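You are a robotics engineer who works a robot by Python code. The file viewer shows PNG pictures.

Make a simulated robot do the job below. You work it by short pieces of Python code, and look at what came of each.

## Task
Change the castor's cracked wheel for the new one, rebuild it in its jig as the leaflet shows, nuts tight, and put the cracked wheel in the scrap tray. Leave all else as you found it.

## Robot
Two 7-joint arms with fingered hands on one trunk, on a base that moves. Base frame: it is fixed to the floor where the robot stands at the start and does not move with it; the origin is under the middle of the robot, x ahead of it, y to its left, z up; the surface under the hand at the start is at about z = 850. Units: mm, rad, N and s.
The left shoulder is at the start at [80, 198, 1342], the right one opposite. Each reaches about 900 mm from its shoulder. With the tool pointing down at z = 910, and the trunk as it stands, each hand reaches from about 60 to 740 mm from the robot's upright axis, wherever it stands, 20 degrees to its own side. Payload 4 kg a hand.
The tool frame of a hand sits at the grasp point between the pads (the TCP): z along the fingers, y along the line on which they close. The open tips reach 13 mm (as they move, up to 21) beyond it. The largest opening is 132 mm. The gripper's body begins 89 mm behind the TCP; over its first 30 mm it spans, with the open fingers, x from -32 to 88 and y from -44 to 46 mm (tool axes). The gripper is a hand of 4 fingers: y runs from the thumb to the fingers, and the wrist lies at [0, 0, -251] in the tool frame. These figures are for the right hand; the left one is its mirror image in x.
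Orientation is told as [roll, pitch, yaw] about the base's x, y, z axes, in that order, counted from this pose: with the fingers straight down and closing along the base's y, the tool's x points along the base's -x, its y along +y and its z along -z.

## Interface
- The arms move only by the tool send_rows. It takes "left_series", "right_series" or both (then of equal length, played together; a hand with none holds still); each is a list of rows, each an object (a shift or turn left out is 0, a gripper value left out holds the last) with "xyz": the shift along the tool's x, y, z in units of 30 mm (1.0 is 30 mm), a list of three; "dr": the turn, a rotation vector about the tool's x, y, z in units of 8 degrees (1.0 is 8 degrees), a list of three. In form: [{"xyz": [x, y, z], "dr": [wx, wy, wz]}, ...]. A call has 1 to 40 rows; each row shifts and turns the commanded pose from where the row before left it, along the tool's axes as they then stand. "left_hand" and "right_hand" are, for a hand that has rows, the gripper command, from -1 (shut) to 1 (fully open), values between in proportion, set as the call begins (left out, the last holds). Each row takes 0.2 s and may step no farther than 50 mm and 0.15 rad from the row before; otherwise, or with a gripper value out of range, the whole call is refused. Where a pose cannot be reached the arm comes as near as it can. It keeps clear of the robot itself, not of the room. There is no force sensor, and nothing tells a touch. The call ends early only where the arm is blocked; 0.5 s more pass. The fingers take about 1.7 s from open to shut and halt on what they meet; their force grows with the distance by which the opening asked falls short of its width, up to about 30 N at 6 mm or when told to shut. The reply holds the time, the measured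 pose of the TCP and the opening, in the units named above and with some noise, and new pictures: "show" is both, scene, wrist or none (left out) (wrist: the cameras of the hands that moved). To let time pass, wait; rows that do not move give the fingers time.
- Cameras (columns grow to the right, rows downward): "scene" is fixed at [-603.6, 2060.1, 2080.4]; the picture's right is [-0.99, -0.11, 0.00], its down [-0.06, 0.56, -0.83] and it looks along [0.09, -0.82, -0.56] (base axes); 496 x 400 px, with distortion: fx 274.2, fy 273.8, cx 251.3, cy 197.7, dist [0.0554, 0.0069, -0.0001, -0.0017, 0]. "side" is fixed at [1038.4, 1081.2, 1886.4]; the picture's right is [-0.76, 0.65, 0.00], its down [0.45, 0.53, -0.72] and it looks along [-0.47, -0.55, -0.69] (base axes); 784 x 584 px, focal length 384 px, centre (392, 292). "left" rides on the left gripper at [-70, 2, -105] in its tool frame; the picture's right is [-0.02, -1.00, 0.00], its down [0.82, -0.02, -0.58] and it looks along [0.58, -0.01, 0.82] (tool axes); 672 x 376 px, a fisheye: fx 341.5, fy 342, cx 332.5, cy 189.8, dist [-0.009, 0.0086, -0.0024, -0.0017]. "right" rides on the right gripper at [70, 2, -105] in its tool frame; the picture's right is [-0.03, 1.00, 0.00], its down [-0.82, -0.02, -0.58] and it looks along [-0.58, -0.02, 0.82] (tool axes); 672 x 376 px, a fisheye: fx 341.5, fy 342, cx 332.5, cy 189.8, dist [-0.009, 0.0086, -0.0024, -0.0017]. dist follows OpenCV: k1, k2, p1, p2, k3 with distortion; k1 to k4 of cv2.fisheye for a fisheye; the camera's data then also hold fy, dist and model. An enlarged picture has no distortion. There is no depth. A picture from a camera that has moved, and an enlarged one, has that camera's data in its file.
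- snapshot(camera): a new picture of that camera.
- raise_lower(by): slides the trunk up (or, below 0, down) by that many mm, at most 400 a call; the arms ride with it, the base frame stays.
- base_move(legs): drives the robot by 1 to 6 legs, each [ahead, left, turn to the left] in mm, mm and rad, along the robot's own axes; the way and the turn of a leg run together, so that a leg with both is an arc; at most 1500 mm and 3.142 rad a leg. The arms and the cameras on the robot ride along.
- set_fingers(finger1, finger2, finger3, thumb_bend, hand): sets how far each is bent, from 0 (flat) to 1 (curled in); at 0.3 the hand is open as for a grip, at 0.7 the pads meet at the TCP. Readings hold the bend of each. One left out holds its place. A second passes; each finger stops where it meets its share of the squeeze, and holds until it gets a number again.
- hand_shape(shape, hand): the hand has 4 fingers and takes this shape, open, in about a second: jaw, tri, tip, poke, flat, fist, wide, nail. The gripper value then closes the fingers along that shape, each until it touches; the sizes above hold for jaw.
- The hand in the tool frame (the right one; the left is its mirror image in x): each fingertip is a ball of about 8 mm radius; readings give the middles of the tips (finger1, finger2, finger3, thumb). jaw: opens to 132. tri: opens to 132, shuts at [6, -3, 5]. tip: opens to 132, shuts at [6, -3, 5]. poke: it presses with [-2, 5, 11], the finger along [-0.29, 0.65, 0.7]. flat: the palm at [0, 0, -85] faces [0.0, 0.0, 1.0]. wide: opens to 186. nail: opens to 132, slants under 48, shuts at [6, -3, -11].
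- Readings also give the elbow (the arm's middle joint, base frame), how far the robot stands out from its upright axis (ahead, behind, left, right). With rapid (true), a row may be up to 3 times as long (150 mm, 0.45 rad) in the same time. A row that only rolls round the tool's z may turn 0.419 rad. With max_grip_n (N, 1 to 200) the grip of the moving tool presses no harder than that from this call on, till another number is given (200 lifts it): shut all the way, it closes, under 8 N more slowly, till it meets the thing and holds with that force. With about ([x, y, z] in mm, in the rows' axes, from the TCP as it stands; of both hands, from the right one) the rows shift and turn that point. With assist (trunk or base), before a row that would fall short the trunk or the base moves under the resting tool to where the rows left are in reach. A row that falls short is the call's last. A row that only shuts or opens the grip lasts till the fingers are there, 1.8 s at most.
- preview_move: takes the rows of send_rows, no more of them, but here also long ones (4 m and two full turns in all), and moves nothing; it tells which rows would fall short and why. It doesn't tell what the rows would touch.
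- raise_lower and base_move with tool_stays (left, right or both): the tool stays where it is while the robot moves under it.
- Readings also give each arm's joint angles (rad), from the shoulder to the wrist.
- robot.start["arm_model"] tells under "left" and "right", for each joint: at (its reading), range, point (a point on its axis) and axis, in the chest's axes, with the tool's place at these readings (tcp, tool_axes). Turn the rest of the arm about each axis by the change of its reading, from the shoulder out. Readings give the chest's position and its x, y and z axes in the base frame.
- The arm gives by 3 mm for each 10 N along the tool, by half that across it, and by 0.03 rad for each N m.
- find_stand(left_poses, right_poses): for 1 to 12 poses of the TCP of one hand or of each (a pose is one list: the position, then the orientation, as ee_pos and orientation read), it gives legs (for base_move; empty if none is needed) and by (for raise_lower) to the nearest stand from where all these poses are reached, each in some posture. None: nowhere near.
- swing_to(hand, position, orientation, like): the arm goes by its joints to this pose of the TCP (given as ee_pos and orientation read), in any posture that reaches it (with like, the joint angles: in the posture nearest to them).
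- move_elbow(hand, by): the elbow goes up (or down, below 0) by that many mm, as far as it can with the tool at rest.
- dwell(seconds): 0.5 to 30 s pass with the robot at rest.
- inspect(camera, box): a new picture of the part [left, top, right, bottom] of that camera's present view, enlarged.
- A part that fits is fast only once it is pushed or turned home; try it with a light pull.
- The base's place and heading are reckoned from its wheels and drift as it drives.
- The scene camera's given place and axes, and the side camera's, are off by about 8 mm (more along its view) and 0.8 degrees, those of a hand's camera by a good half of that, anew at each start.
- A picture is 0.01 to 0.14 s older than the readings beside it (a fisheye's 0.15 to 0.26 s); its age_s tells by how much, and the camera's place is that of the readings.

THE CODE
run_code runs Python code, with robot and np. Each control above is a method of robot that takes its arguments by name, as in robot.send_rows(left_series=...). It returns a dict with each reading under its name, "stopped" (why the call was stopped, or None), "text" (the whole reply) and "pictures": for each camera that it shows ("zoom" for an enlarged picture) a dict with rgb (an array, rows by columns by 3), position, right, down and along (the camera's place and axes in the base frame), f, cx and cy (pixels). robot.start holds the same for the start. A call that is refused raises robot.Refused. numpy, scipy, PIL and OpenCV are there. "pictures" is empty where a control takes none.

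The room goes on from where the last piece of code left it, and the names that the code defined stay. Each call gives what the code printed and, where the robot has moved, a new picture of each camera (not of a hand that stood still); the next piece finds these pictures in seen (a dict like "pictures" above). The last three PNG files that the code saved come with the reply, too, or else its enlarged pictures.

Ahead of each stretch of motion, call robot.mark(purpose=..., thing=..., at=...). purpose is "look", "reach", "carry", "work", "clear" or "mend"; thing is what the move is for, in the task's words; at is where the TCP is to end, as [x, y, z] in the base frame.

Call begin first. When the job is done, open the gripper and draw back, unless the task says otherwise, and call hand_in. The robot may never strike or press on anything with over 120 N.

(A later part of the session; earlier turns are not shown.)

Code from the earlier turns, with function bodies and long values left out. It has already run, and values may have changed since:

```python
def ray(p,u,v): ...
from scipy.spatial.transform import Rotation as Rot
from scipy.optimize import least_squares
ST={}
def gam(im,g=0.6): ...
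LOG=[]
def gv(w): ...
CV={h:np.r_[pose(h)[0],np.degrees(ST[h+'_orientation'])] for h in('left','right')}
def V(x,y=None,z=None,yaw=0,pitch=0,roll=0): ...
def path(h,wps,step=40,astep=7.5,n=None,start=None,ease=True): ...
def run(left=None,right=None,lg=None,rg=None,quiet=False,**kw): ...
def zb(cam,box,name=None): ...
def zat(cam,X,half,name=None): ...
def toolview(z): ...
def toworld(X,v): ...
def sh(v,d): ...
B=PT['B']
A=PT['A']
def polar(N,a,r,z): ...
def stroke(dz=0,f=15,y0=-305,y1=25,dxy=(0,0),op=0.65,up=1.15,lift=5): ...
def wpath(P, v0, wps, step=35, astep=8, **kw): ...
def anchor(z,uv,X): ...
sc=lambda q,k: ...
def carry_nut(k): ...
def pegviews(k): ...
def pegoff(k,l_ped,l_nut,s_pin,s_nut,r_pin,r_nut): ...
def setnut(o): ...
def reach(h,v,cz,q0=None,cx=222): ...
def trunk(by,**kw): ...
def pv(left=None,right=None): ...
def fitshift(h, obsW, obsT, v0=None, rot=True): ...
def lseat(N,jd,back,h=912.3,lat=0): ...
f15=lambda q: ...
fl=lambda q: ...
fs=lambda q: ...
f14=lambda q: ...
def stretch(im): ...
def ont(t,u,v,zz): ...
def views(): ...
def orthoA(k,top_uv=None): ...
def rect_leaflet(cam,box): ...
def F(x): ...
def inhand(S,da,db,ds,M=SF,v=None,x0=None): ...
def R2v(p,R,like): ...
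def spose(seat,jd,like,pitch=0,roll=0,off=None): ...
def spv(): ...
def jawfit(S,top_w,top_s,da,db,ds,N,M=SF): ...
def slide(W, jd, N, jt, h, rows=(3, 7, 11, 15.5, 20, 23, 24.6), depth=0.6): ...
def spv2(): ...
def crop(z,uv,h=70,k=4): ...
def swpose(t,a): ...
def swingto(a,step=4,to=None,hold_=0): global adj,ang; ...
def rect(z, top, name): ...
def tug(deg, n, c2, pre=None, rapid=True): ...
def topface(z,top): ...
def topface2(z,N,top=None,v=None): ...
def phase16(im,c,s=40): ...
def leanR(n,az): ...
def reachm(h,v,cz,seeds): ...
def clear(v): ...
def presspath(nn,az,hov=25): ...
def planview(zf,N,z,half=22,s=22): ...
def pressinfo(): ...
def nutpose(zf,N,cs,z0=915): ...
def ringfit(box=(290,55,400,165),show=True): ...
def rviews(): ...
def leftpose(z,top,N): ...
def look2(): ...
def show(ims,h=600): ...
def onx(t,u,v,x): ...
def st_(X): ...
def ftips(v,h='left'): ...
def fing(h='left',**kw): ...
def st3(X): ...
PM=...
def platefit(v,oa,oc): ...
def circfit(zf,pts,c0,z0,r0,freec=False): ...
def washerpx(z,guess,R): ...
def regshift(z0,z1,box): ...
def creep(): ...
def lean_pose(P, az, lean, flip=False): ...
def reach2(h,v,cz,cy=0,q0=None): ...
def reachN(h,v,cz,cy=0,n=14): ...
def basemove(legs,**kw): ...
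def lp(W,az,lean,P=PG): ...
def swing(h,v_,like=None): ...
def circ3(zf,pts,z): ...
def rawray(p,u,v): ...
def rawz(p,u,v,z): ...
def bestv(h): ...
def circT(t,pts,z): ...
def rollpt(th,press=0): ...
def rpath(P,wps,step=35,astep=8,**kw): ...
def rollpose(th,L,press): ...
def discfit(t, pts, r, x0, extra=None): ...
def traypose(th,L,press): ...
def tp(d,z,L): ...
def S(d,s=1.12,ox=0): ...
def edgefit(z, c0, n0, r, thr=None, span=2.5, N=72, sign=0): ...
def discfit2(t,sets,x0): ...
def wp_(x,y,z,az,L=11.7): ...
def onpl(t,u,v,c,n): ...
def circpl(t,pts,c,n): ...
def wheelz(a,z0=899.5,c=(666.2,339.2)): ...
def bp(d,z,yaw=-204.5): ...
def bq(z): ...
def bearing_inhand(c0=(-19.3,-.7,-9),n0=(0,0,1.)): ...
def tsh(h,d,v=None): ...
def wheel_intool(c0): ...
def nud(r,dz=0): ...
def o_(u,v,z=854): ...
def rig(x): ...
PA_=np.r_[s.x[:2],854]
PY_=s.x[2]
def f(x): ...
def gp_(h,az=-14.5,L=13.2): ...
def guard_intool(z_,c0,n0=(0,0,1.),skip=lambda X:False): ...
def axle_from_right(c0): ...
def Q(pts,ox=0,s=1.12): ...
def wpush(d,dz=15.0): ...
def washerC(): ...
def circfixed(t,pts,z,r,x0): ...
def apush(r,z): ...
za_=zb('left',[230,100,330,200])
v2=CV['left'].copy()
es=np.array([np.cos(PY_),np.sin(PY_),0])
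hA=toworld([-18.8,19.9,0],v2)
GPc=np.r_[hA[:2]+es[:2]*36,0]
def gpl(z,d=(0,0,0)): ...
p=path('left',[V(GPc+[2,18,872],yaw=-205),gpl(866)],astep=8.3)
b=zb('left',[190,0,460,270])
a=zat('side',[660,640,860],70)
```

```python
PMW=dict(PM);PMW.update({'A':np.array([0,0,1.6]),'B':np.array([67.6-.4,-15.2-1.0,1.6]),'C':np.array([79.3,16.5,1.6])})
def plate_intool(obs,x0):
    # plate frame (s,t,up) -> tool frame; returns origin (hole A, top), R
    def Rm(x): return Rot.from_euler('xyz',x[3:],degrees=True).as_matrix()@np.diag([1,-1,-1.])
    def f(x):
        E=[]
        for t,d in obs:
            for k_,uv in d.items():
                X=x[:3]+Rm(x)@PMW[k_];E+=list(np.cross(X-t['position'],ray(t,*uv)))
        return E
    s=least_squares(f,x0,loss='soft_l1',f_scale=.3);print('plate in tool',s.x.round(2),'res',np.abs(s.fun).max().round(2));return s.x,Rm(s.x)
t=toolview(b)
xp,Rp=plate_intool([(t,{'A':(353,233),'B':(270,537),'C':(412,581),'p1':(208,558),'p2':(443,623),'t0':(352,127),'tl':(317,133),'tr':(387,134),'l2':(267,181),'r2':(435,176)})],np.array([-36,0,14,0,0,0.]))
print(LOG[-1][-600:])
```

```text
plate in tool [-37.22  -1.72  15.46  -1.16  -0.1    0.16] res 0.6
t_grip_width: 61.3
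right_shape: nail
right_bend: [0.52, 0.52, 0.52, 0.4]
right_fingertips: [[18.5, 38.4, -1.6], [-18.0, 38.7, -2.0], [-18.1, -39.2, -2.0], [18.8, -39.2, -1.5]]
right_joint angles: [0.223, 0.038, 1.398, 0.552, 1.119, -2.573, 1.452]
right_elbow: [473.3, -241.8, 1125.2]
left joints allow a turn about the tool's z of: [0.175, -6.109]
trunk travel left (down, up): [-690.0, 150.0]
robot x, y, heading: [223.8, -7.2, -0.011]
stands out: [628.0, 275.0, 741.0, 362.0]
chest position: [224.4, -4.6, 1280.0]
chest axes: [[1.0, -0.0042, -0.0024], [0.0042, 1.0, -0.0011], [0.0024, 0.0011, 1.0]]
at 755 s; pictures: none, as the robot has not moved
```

```python
v2=CV['left'].copy()
run(left=[tsh('left',[-1,-1.2,d_],v2) for d_ in (3,9,14,17.5,19.5,19.5)])
print(ST['left_fingertips'])
b=zb('left',[190,10,460,280]);a=zat('side',[660,640,860],70)
show([stretch(b['rgb']),gam(a['rgb'],1.0)],672)
```

```text
756.2 l cmd [ 650.7  647.4  846.5    0.     0.  -249. ] err [-0.75 -1.23  5.9   0.06 -0.11  0.39] camerr [ 1.7   0.17  3.14 -0.09 -0.3   0.54] w 52.6 q [0.923, 0.606, 0.518, 0.574, 0.712, -2.093, -2.972] chestz 1280.0
[[-18.1, 34.8, -6.6], [18.5, 33.6, -7.4], [17.8, -34.2, -7.1], [-18.4, -36.1, -7.2]]
at 756 s; pictures: scene, left, side, d151.png
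```

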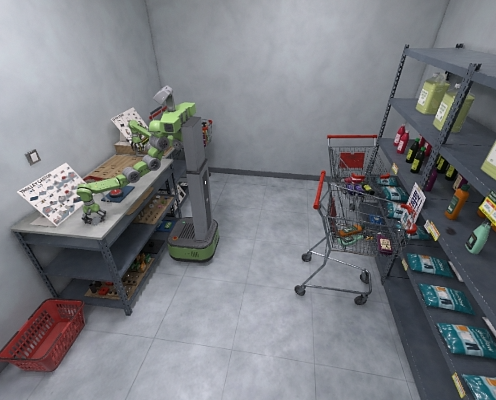

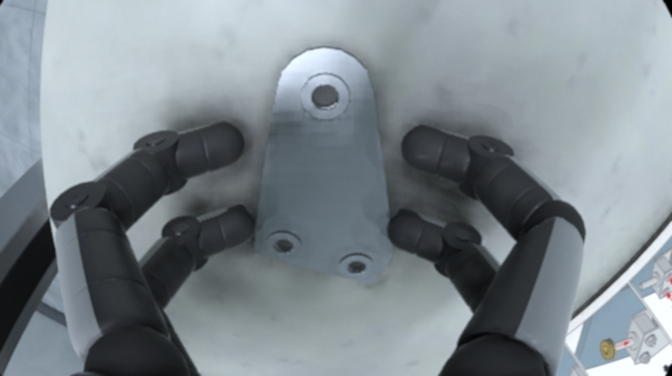

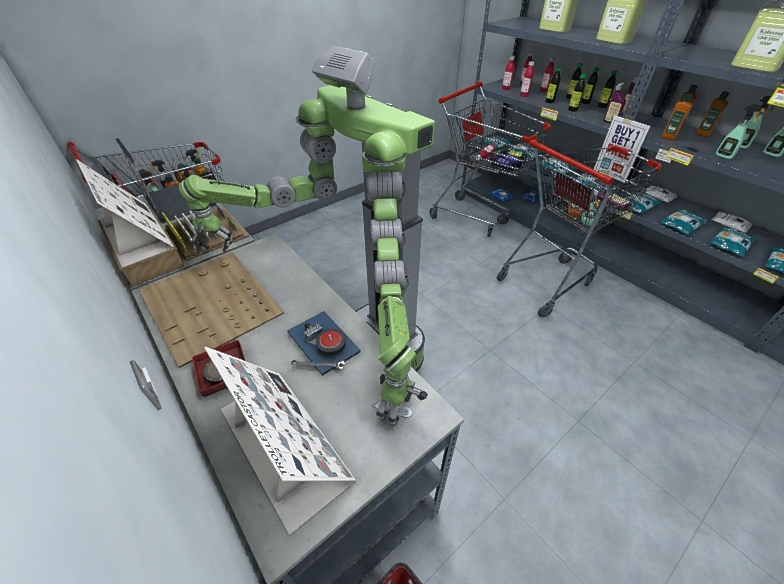

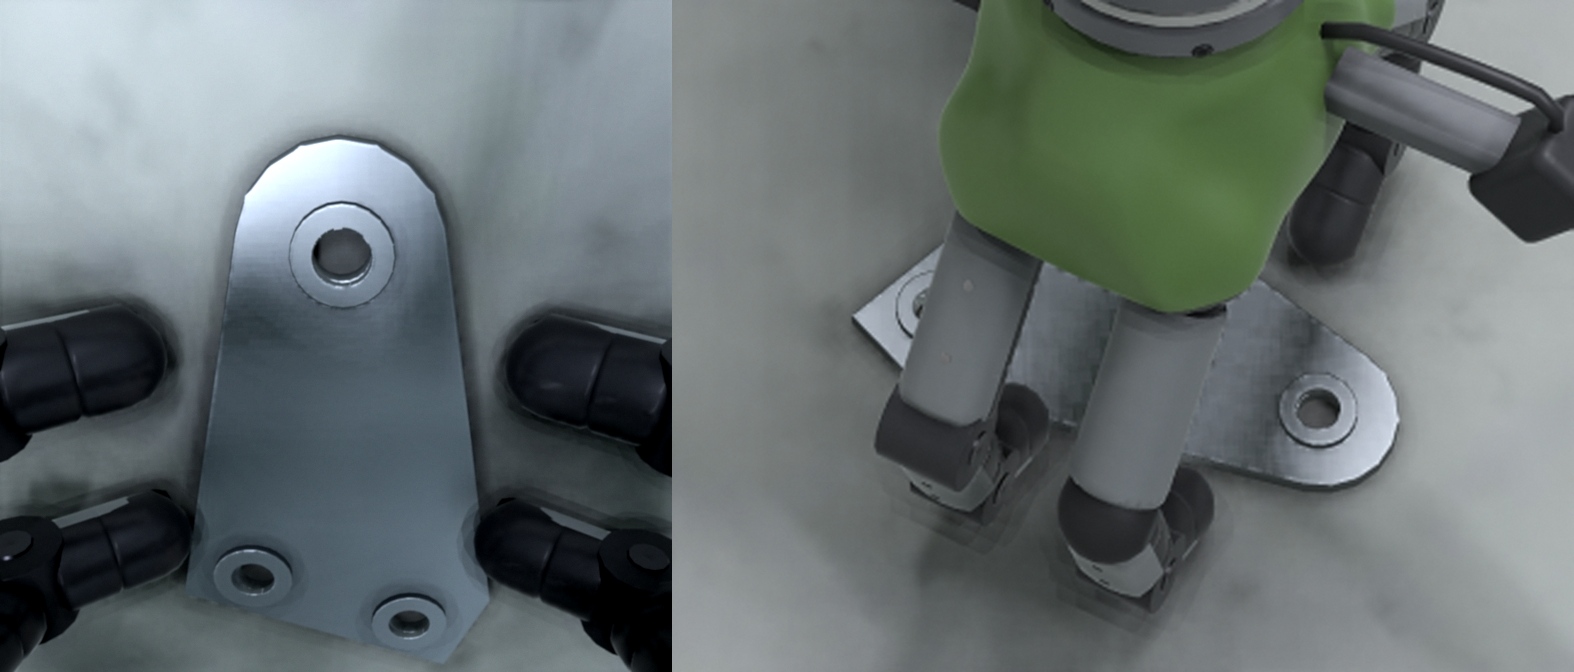

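```python
v2=sh(CV['left'],[0,0,-3])
run(left=[v2],quiet=True)
run(left=[v2]*5,lg=-1,max_grip_n=20)
print(ST['left_fingertips'])
b=zb('left',[190,10,460,280]);a=zat('side',[660,640,860],70)
show([stretch(b['rgb']),gam(a['rgb'],1.0)],672)
```

```text
758.4 l cmd [ 650.7  647.4  843.5    0.     0.  -249. ] err [ 0.15 -0.73  4.8   0.    0.    0.51] camerr [ 0.49 -0.92  3.97 -0.16 -0.11  0.47] w 41.6 q [0.923, 0.611, 0.506, 0.572, 0.707, -2.079, -2.981] chestz 1280.1
[[-17.8, 24.1, -9.9], [17.6, 32.0, -9.9], [17.6, -33.2, -10.6], [-17.3, -26.6, -10.7]]
at 758 s; pictures: scene, left, side, d152.png
```

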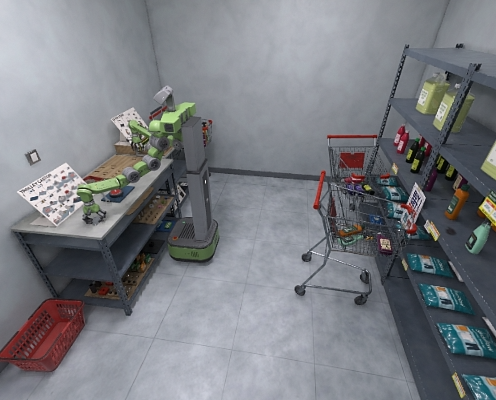

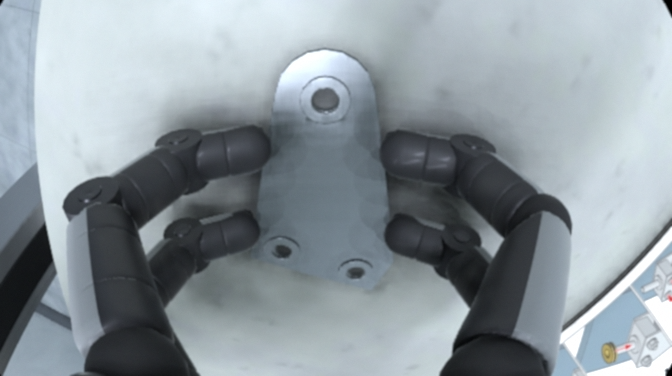

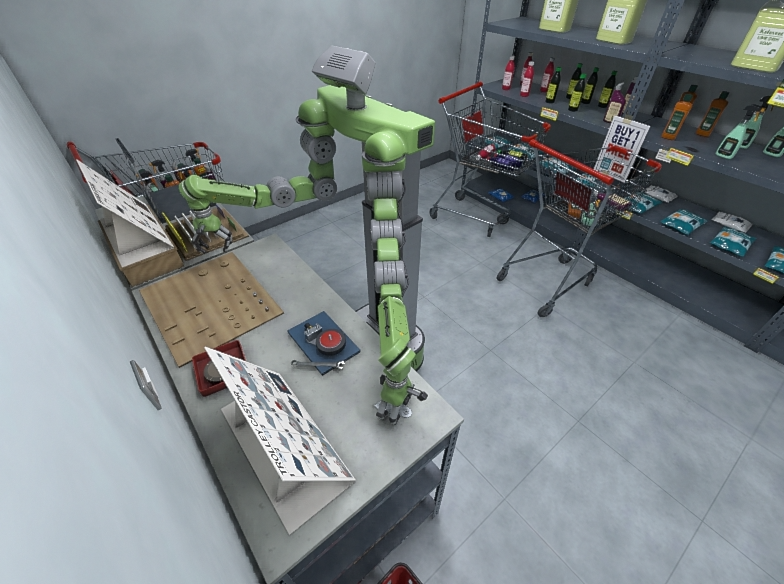

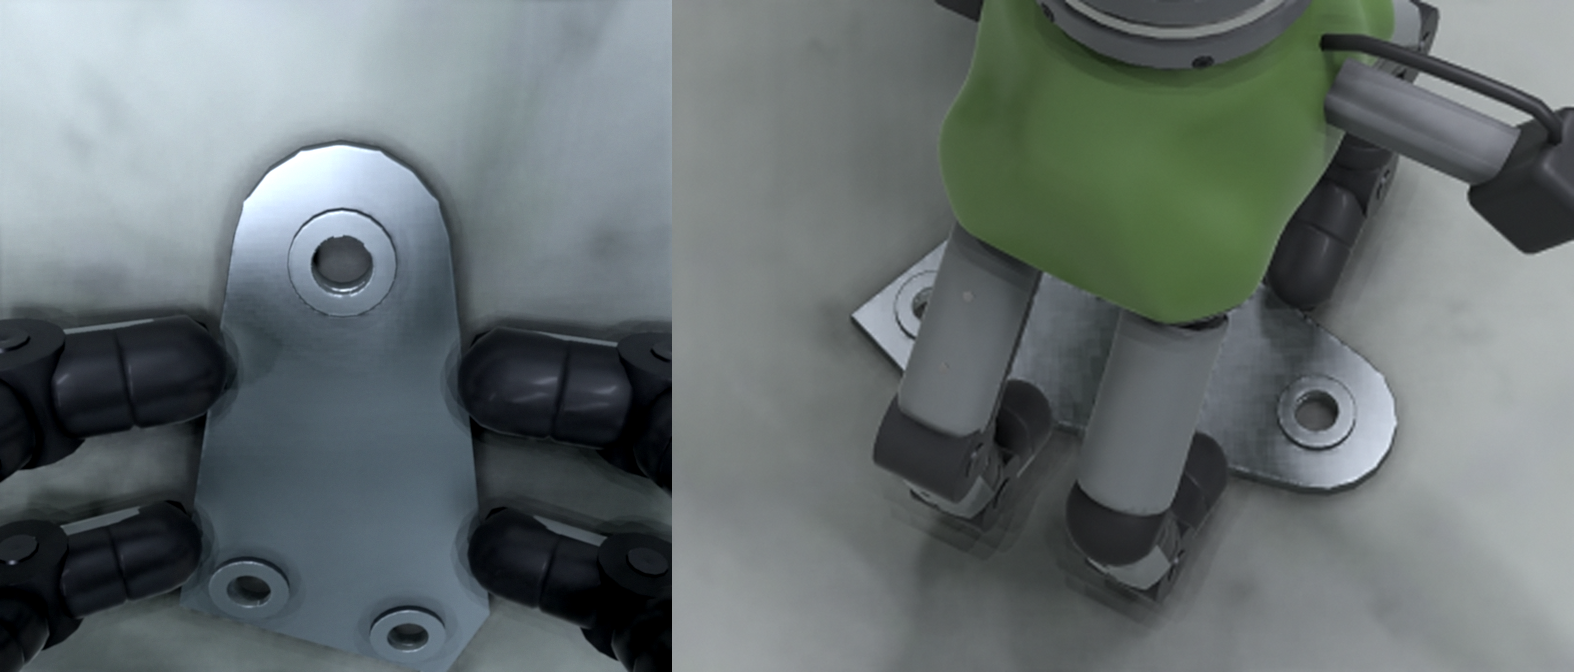

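```python
v2=CV['left'].copy()
robot.mark(purpose='carry',thing='upper plate',at=[678.,305.,905.])
run(left=[sh(v2,[0,0,d_]) for d_ in (2,5,8,8,8,8)])
print(ST['left_fingertips'])
b=zb('left',[190,10,460,280]);a=zat('side',[660,640,860],70)
show([stretch(b['rgb']),gam(a['rgb'],1.0)],672)
```

```text
760.1 l cmd [ 650.7  647.4  851.5    0.     0.  -249. ] err [-1.05 -2.53  3.1   0.11 -0.06  0.51] camerr [ 0.58 -0.64  3.14 -0.05 -0.21  0.43] w 28.4 q [0.925, 0.599, 0.532, 0.576, 0.723, -2.108, -2.965] chestz 1279.1
[[-18.3, 22.2, -11.2], [18.5, 10.1, -19.0], [18.4, -9.9, -18.9], [-19.3, -25.1, -9.8]]
at 760 s; pictures: scene, left, side, d153.png
```

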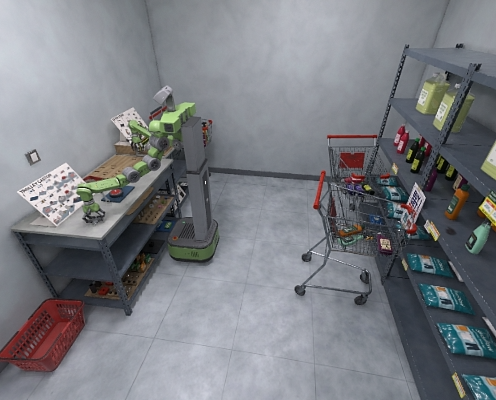

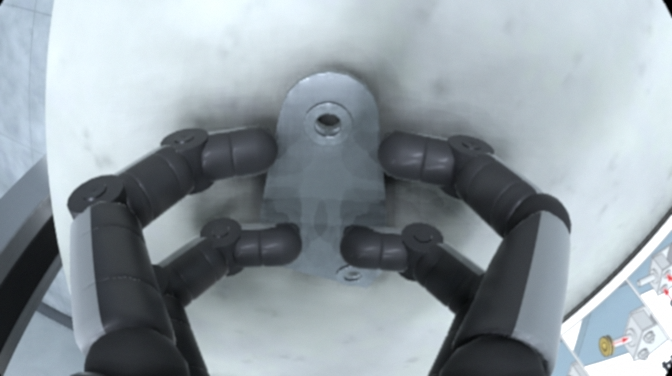

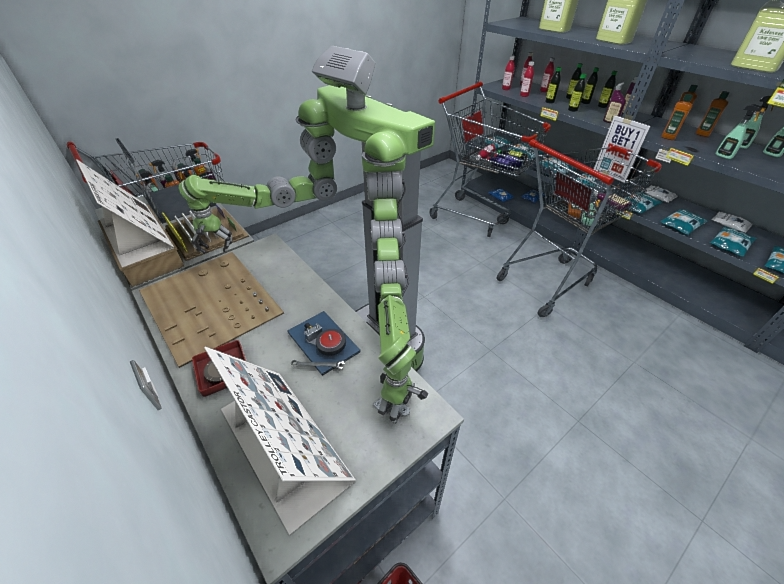

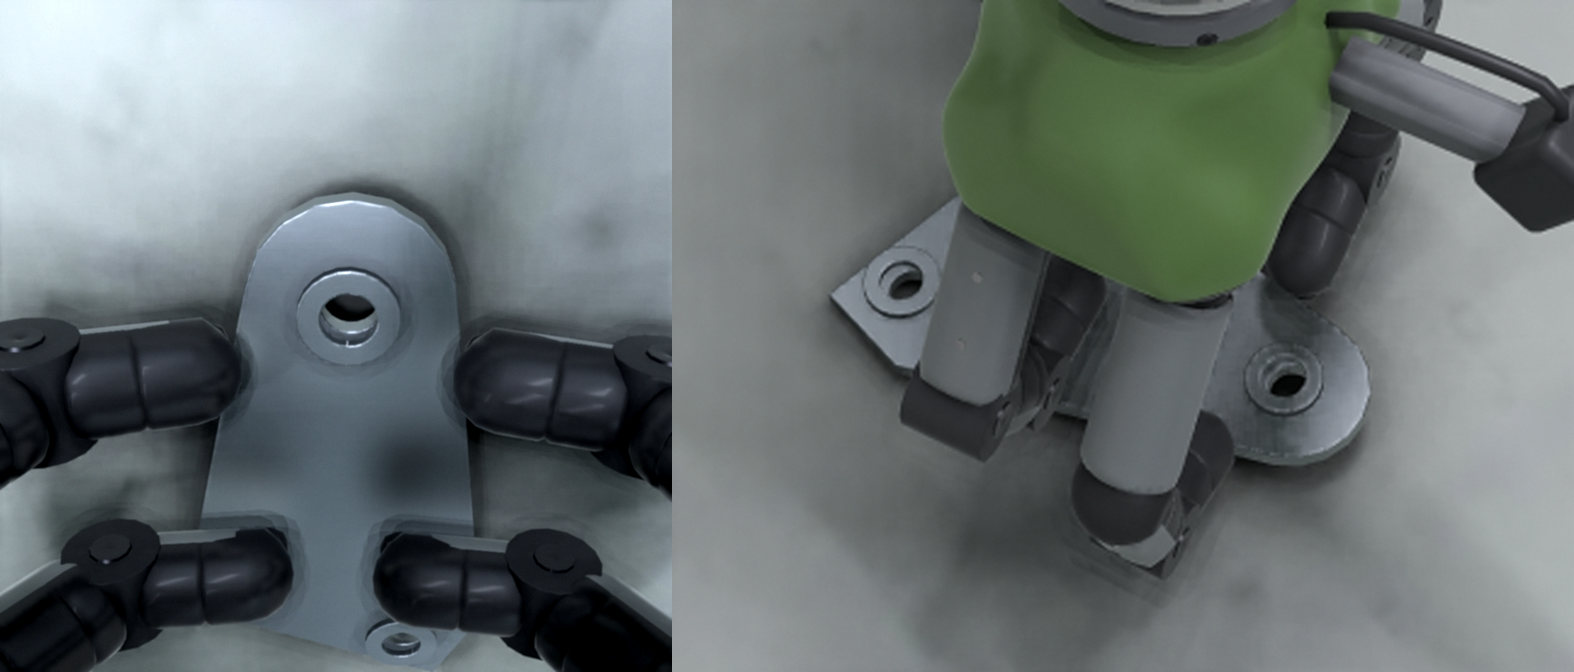

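```python
v2=CV['left'].copy()
robot.mark(purpose='mend',thing='upper plate',at=[float(x) for x in sh(v2,[0,0,-6])[:3]])
run(left=[sh(v2,[0,0,d_]) for d_ in (-2,-4,-6,-6)])
print(ST['left_fingertips'])
b=zb('left',[190,10,460,280]);a=zat('side',[660,640,860],70)
show([stretch(b['rgb']),gam(a['rgb'],1.0)],672)
ze=zat('side',[528,640,851],110);show([gam(ze['rgb'])],584)
```

```text
761.4 l cmd [ 650.7  647.4  845.5    0.     0.  -249. ] err [-1.95 -0.73  4.6   0.   -0.06  0.51] camerr [-1.41 -0.89  3.43 -0.15 -0.15  0.43] w 5.6 q [0.923, 0.599, 0.52, 0.578, 0.71, -2.089, -2.976] chestz 1279.2
[[-17.5, 4.9, -12.8], [18.4, 10.8, -11.4], [18.1, -10.6, -12.1], [-18.7, -12.5, -10.6]]
at 761 s; pictures: scene, left, side, d154.png, d155.png
```

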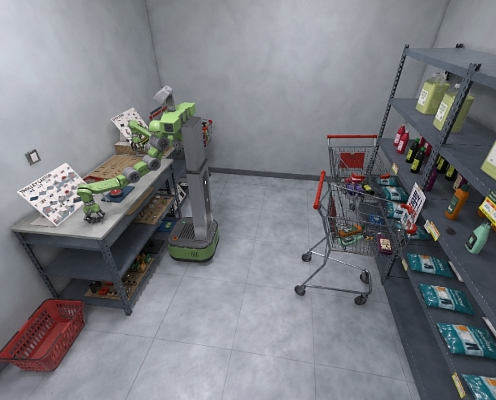

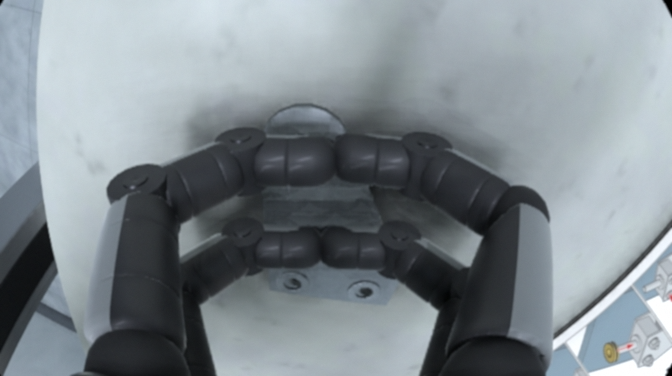

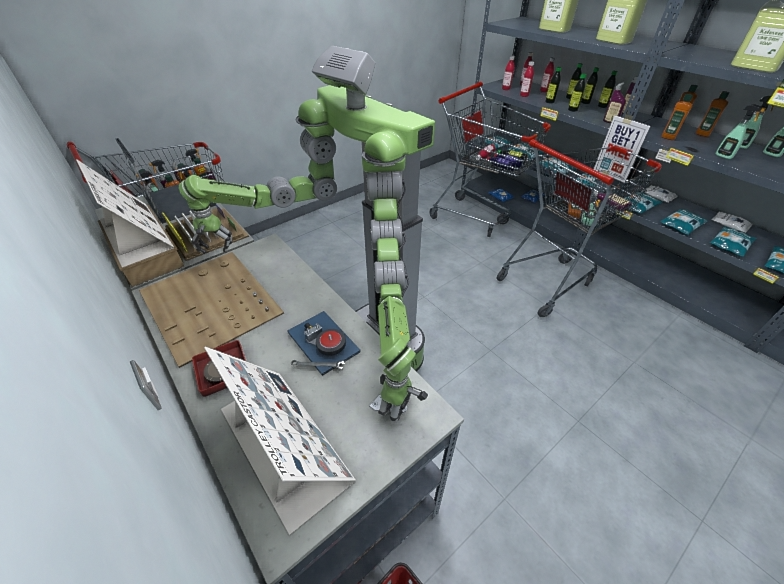

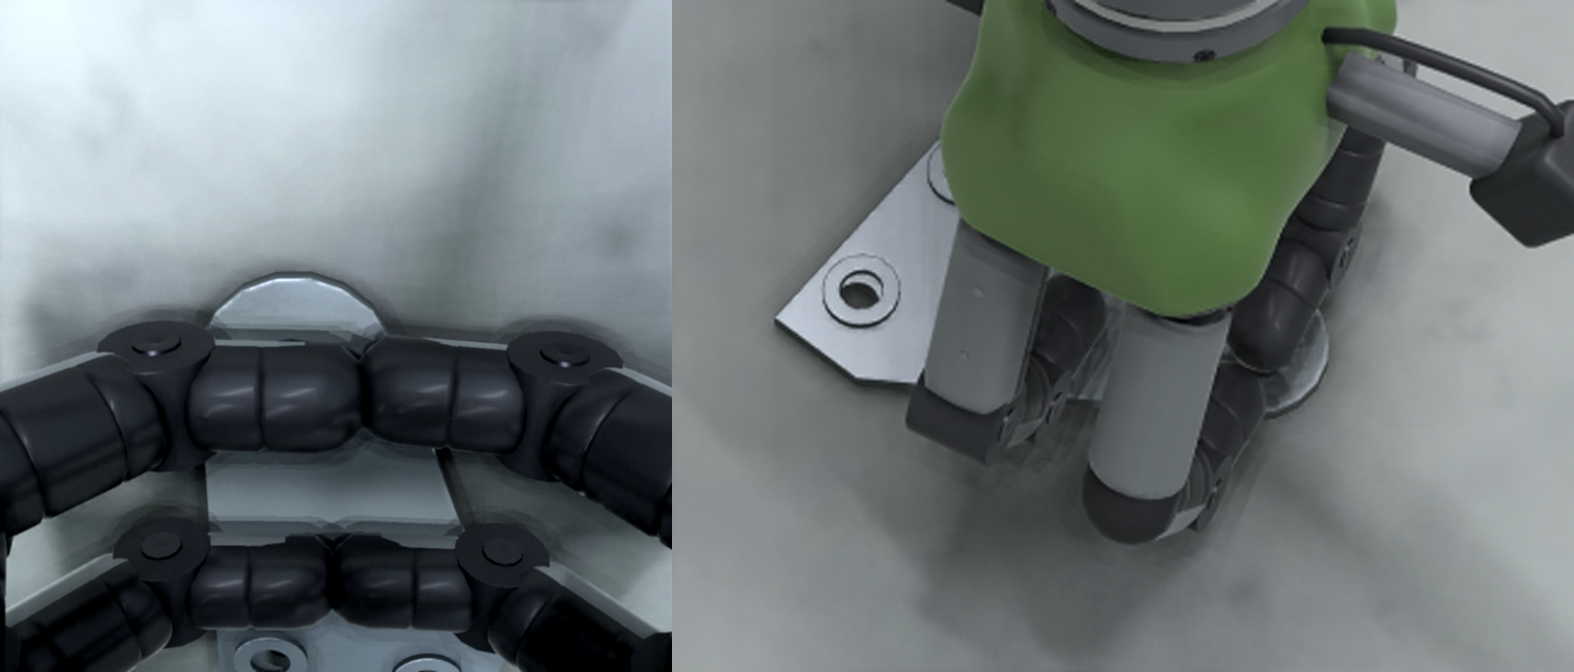

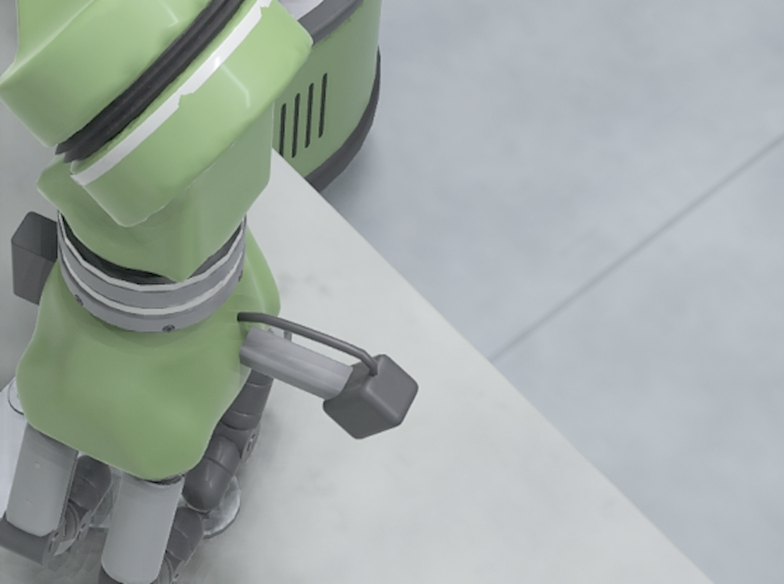

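```python
v2=CV['left'].copy()
run(left=[sh(v2,[0,0,d_]) for d_ in (4,10,16)],quiet=True)
v3=tsh('left',[16,0,-3])
run(left=[tsh('left',[9,0,-2]),v3,v3,v3],lg=gv(58))
print(ST['left_fingertips'])
b=zb('left',[190,0,460,270]);a=zat('side',[665,630,860],70)
show([stretch(b['rgb']),gam(a['rgb'],1.0)],672)
```

```text
763.7 l cmd [ 656.4  632.5  864.5    0.     0.  -249. ] err [-0.3  -1.8   1.5   0.11 -0.06  0.51] camerr [ 0.94 -1.62  0.43  0.07 -0.22  0.36] w 57.1 q [0.899, 0.543, 0.611, 0.593, 0.757, -2.168, -2.904] chestz 1279.1
[[-18.9, 36.7, -4.1], [18.0, 37.2, -4.3], [17.6, -37.2, -4.7], [-19.3, -35.8, -5.0]]
at 764 s; pictures: scene, left, side, d156.png
```

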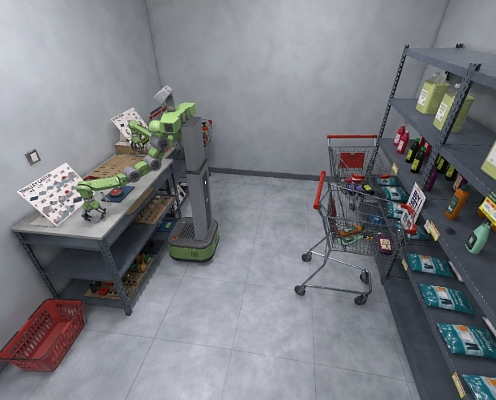

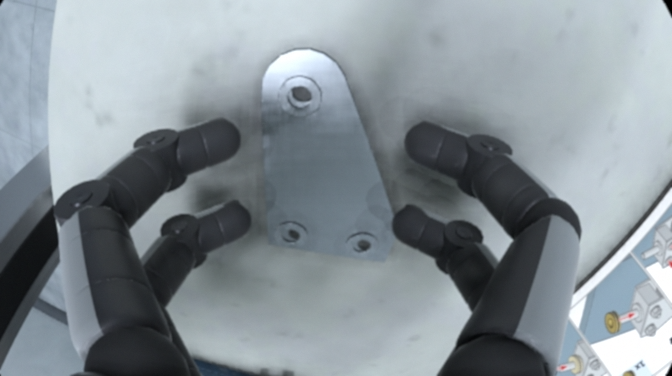

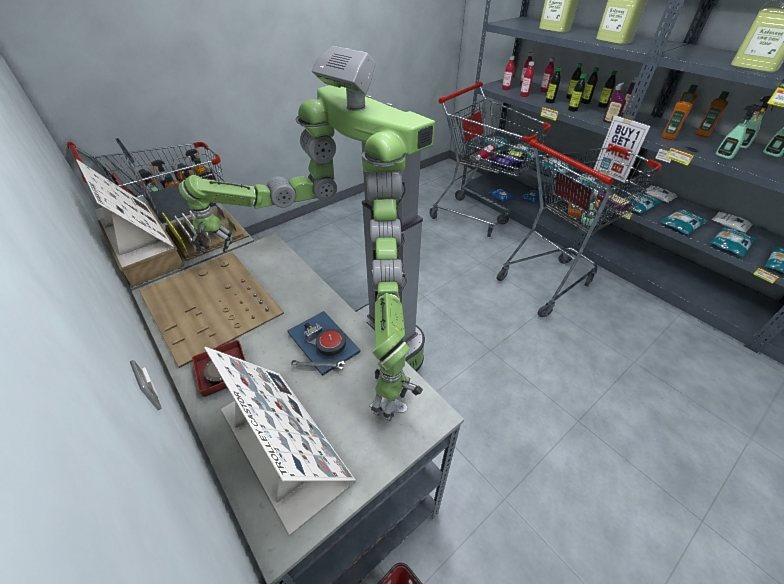

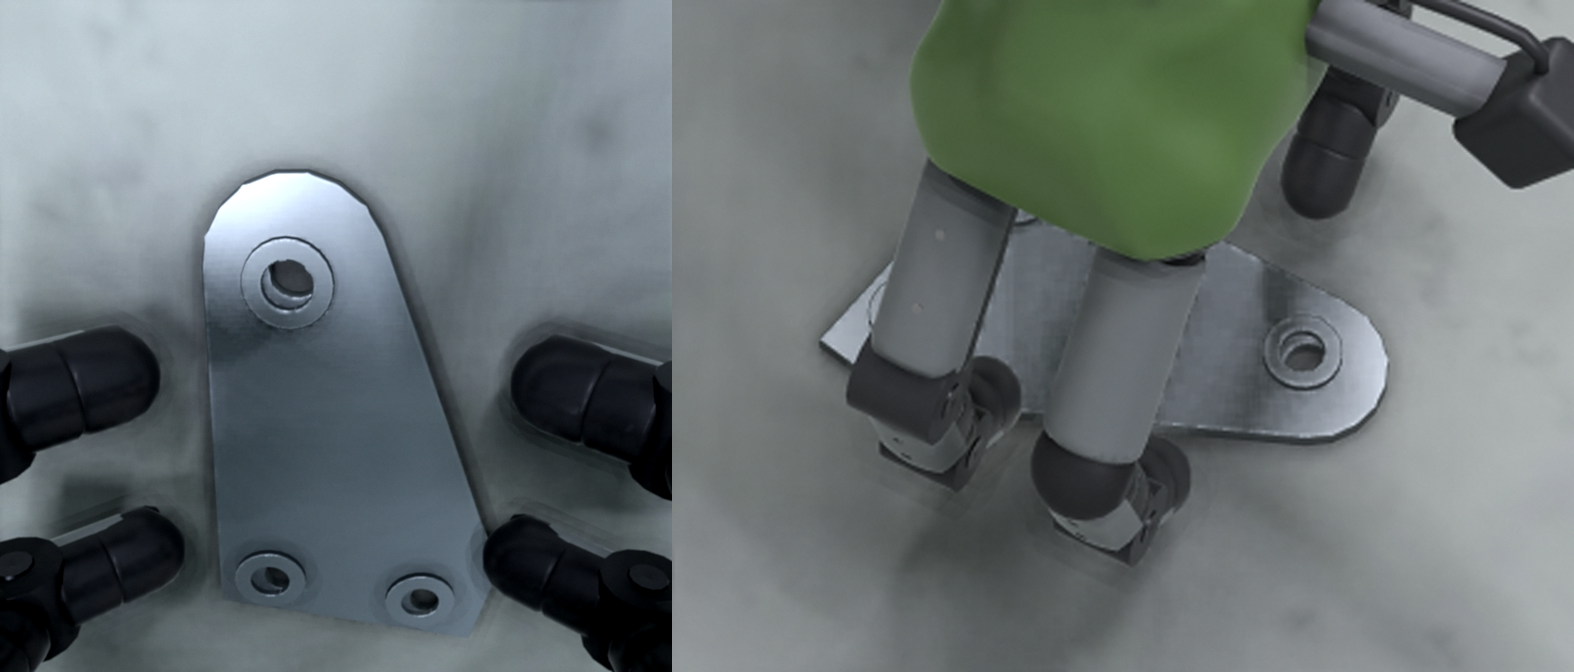

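```python
za_=zb('left',[268,62,332,126]);zb_=zb('left',[262,203,322,263]);zc_=zb('left',[332,212,392,272])
show([stretch(za_['rgb']),stretch(zb_['rgb']),stretch(zc_['rgb'])],600)
t=toolview(b)
xp,Rp=plate_intool([(t,{'p1':(221,602),'p2':(470,637),'t0':(277,171),'tl':(243,186),'tr':(310,171),'l2':(205,236),'r2':(369,211)})],np.array([-30,8,12,0,0,-8.]))
```

```text
plate in tool [-31.96   7.29   8.95  -0.92  -1.21  -9.01] res 0.81
at 764 s; pictures: d157.png
```

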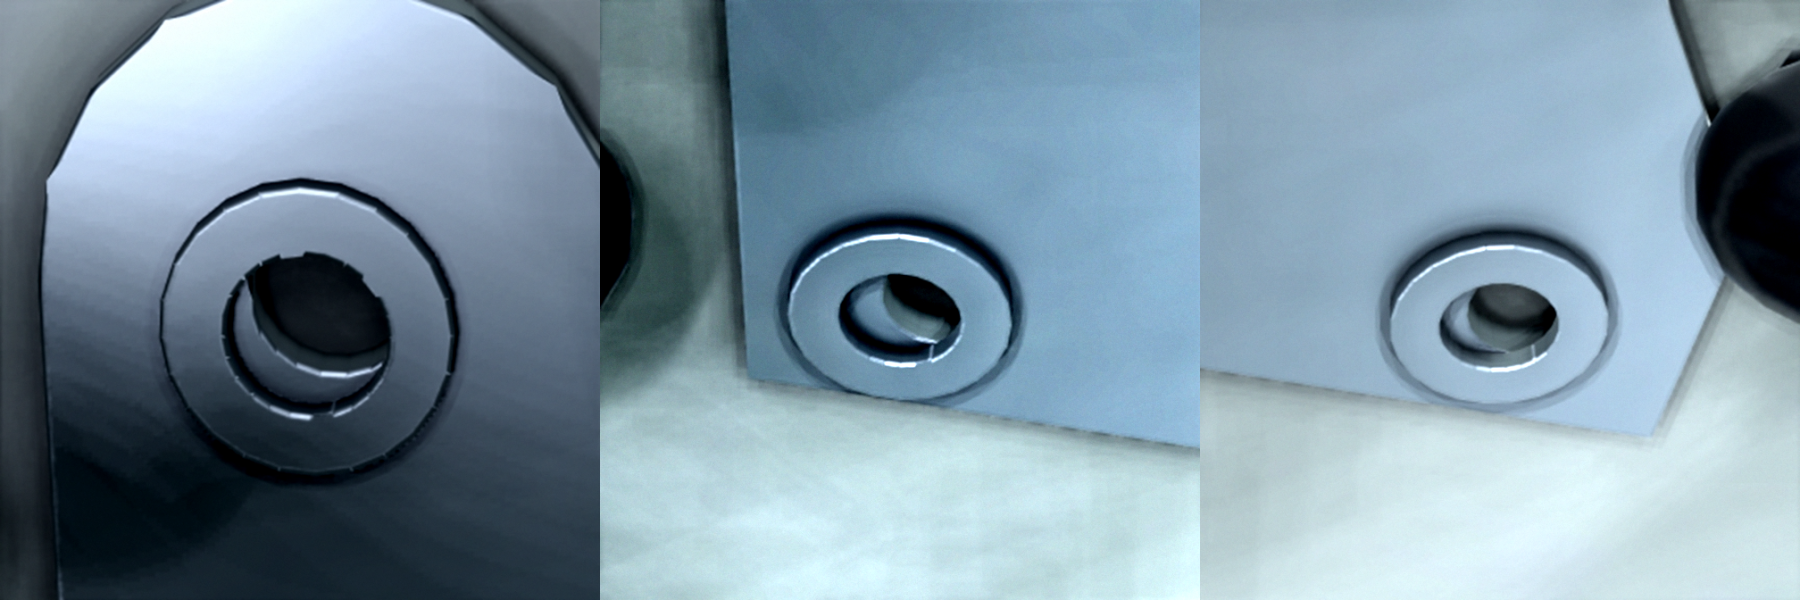

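```python
ta,tb,tc=toolview(za_),toolview(zb_),toolview(zc_);zp=12.3
wa=circT(ta,Q([(163,325),(453,335),(302,190),(308,470),(200,230),(405,232),(207,432),(410,432)]),zp-1.6);ha=circfixed(ta,Q([(248,285),(256,322),(290,360),(335,375),(378,368)]),zp,4.55,[-31,7])
wb=circT(tb,Q([(789,315),(1011,320),(897,236),(900,400),(820,258),(980,260)],600),zp-1.6);hb=circfixed(tb,Q([(884,280),(885,305),(905,332),(935,343)],600),zp,4.55,[37,12])
wc=circT(tc,Q([(1391,325),(1608,322),(1500,246),(1500,403),(1420,270),(1580,268)],1200),zp-1.6);hc=circfixed(tc,Q([(1474,292),(1467,315),(1480,342),(1508,352),(1540,345)],1200),zp,4.55,[43,-20])
for n_,w_,h_ in (('A',wa,ha),('B',wb,hb),('C',wc,hc)): print(n_,w_,h_,h_-w_[0])
print(np.linalg.norm(ha-hc),np.linalg.norm(ha-hb),np.linalg.norm((A-B)[:2]))
v2=CV['left'].copy();WHOLE={n_:toworld(np.r_[h_,zp],v2) for n_,h_ in (('A',ha),('B',hb),('C',hc))}
PNc=np.array([-18.4,-0.4,0])
def over(c,z,v=None):
    v_=tsh('left',np.r_[c[:2],0]-PNc,v);v_[2]=z;return v_
p=[over(wa[0]*.6+PNc[:2]*.4,863,v2),over(wa[0],860,v2),over(wa[0],857,v2),over(wa[0],855,v2),over(wa[0],855,v2),over(wa[0],855,v2)]
robot.mark(purpose='mend',thing='washer',at=[float(x) for x in over(wa[0],848,v2)[:3]])
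run(left=p,lg=gv(17),max_grip_n=5)
print(ST['left_fingertips'])
z_=zb('left',[275,90,375,190]);show([stretch(z_['rgb'])],672)
```

```text
A (array([-28.96,   8.61]), np.float64(7.81)) [-30.71   7.24] [-1.75 -1.37]
B (array([39.71, 14.3 ]), np.float64(8.03)) [38.98 11.3 ] [-0.73 -3.  ]
C (array([ 45.23, -19.89]), np.float64(8.04)) [ 44.86 -22.03] [-0.37 -2.14]
81.04047013683964 69.8081635627238 69.28624859179132
765.4 l cmd [ 644.2  639.1  855.     0.     0.  -249. ] err [-1.4  -2.62  2.    0.11 -0.06  0.51] camerr [ 0.1  -1.83  0.51 -0.13 -0.16  0.5 ] w 16.7 q [0.922, 0.525, 0.604, 0.607, 0.749, -2.155, -2.936] chestz 1279.1
[[-18.1, 15.7, -10.4], [18.5, 16.4, -11.3], [17.8, -16.0, -10.5], [-19.0, -17.0, -12.3]]
at 765 s; pictures: scene, left, side, d158.png
```

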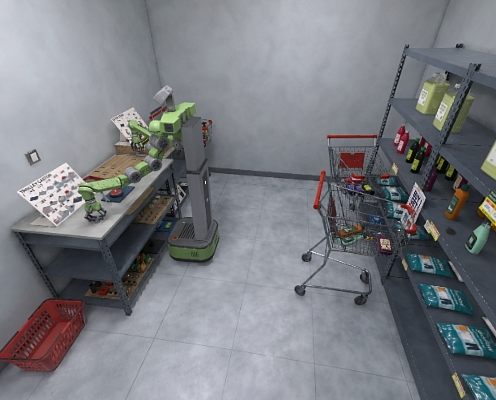

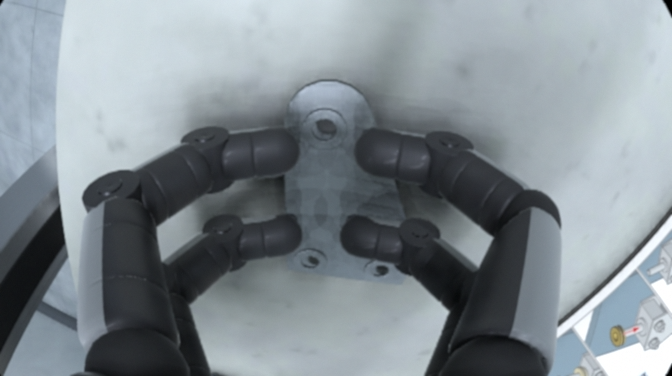

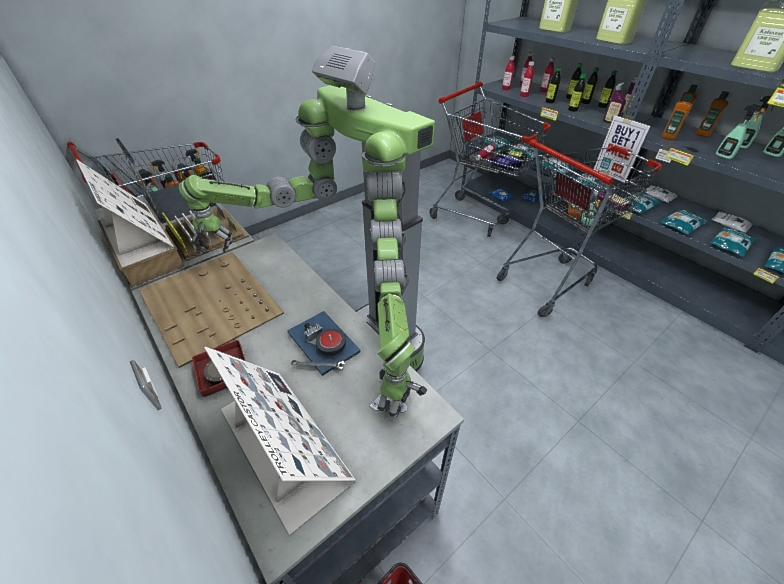

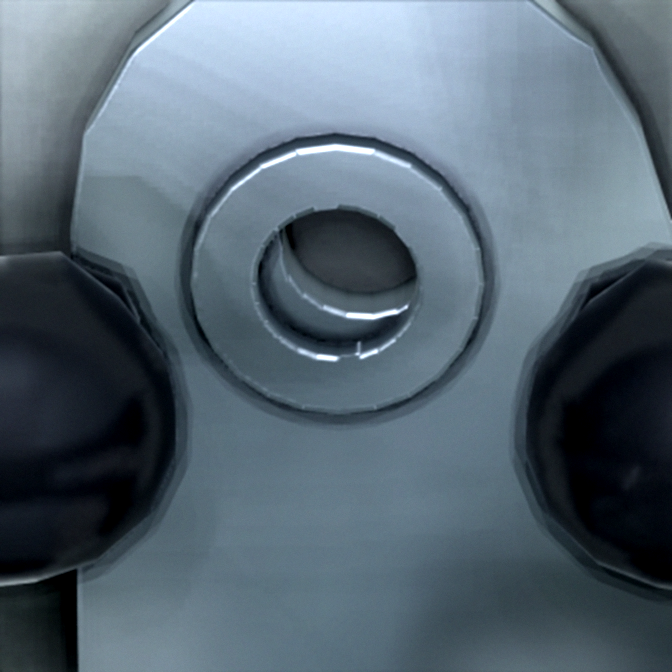

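```python
def washer_fit(z_,pts,r=7.83):
    t=toolview(z_);zs=np.arange(-10,25,.5);rs=[circT(t,pts,z)[1] for z in zs];z=float(np.interp(r,rs,zs));c_=circT(t,pts,z)[0];return np.r_[c_,z]
w_=washer_fit(z_,[(194,280),(483,280),(335,148),(338,412),(235,187),(440,187),(238,378),(440,376)]);print(w_)
t=toolview(z_);print(circT(t,[(194,280),(483,280),(335,148),(338,412)],1.5), circfixed(t,[(284,232),(286,262),(312,298),(360,317),(405,309)],3.1,4.55,[-20,0]))
v2=CV['left'].copy();c_=circT(t,[(194,280),(483,280),(335,148),(338,412)],1.5)[0]
run(left=[over(c_,852.5,v2),over(c_,850,v2),over(c_,848,v2),over(c_,848,v2),over(c_,848,v2)])
z0=zb('left',[275,95,375,195])
show([stretch(z0['rgb'])],672)
```

```text
[-19.71  -0.92   2.25]
(array([-20.11,  -0.96]), np.float64(7.75)) [-22.    -2.44]
766.5 l cmd [ 644.1  640.9  848.     0.     0.  -249. ] err [-0.91 -1.72  2.6   0.11 -0.06  0.51] camerr [ 0.71 -0.03  1.42 -0.14 -0.15  0.51] w 17.0 q [0.925, 0.538, 0.578, 0.604, 0.733, -2.126, -2.955] chestz 1279.1
at 767 s; pictures: scene, left, side, d159.png
```

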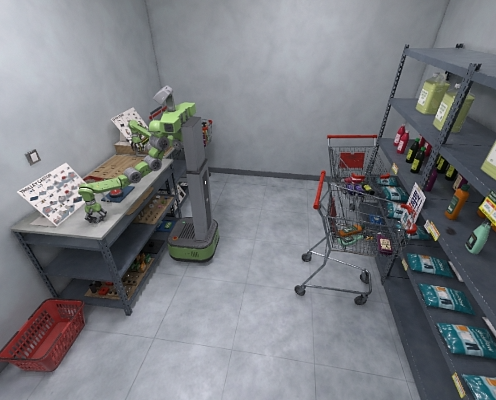

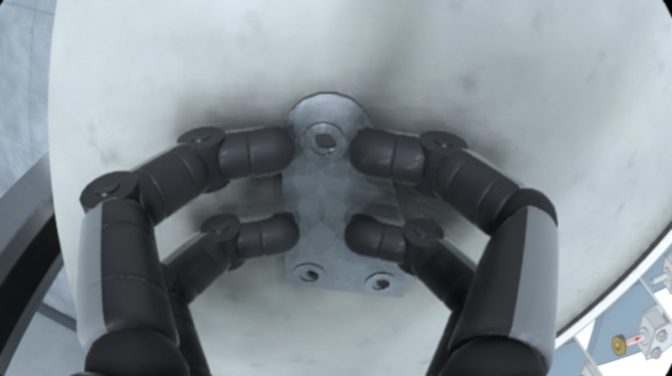

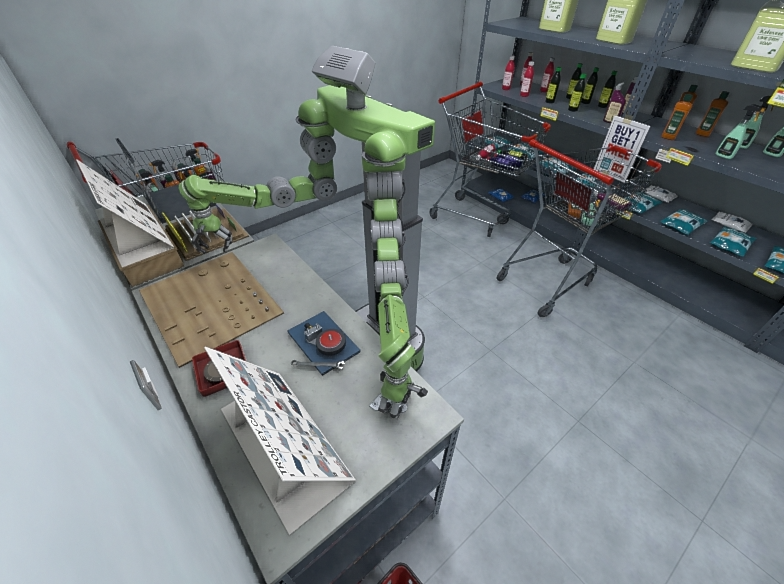

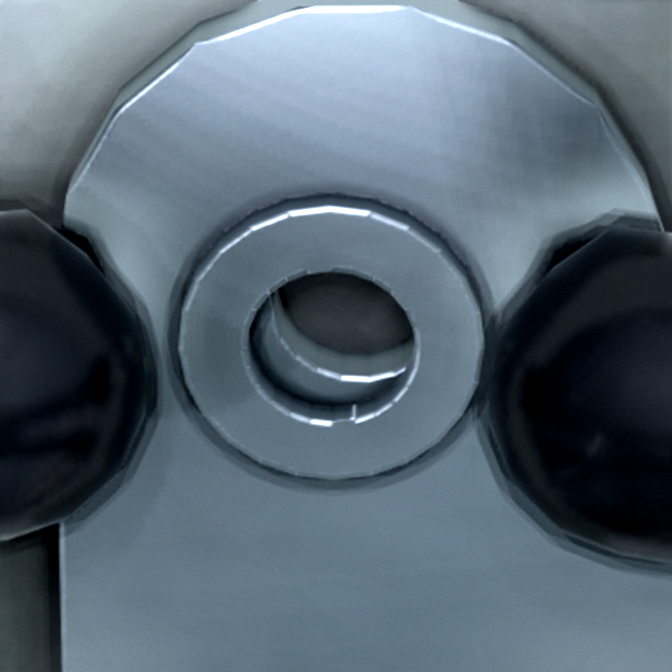

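```python
w_=washer_fit(z0,[(180,345),(483,347),(330,210),(332,479),(222,250),(440,250),(225,443),(440,441)]);print(w_)
v2=sh(CV['left'],[0,0,-.7])
run(left=[v2]*4,lg=-1)
print(ST['left_fingertips'])
z0=zb('left',[275,95,375,195]);a=zat('side',toworld([-18,0,0],CV['left']),30)
show([stretch(z0['rgb']),gam(a['rgb'])],672)
```

```text
[-17.9    -0.78   -5.625]
767.9 l cmd [ 644.1  640.9  847.3    0.     0.  -249. ] err [-1.31 -0.02  4.    0.11 -0.06  0.51] camerr [ 1.24 -0.3   2.39 -0.04 -0.17  0.42] w 4.4 q [0.927, 0.543, 0.574, 0.602, 0.731, -2.124, -2.958] chestz 1279.1
[[-18.0, 11.7, -10.5], [18.0, 5.9, -11.8], [18.3, -7.3, -11.3], [-18.6, -13.0, -10.5]]
at 768 s; pictures: scene, left, side, d160.png
```

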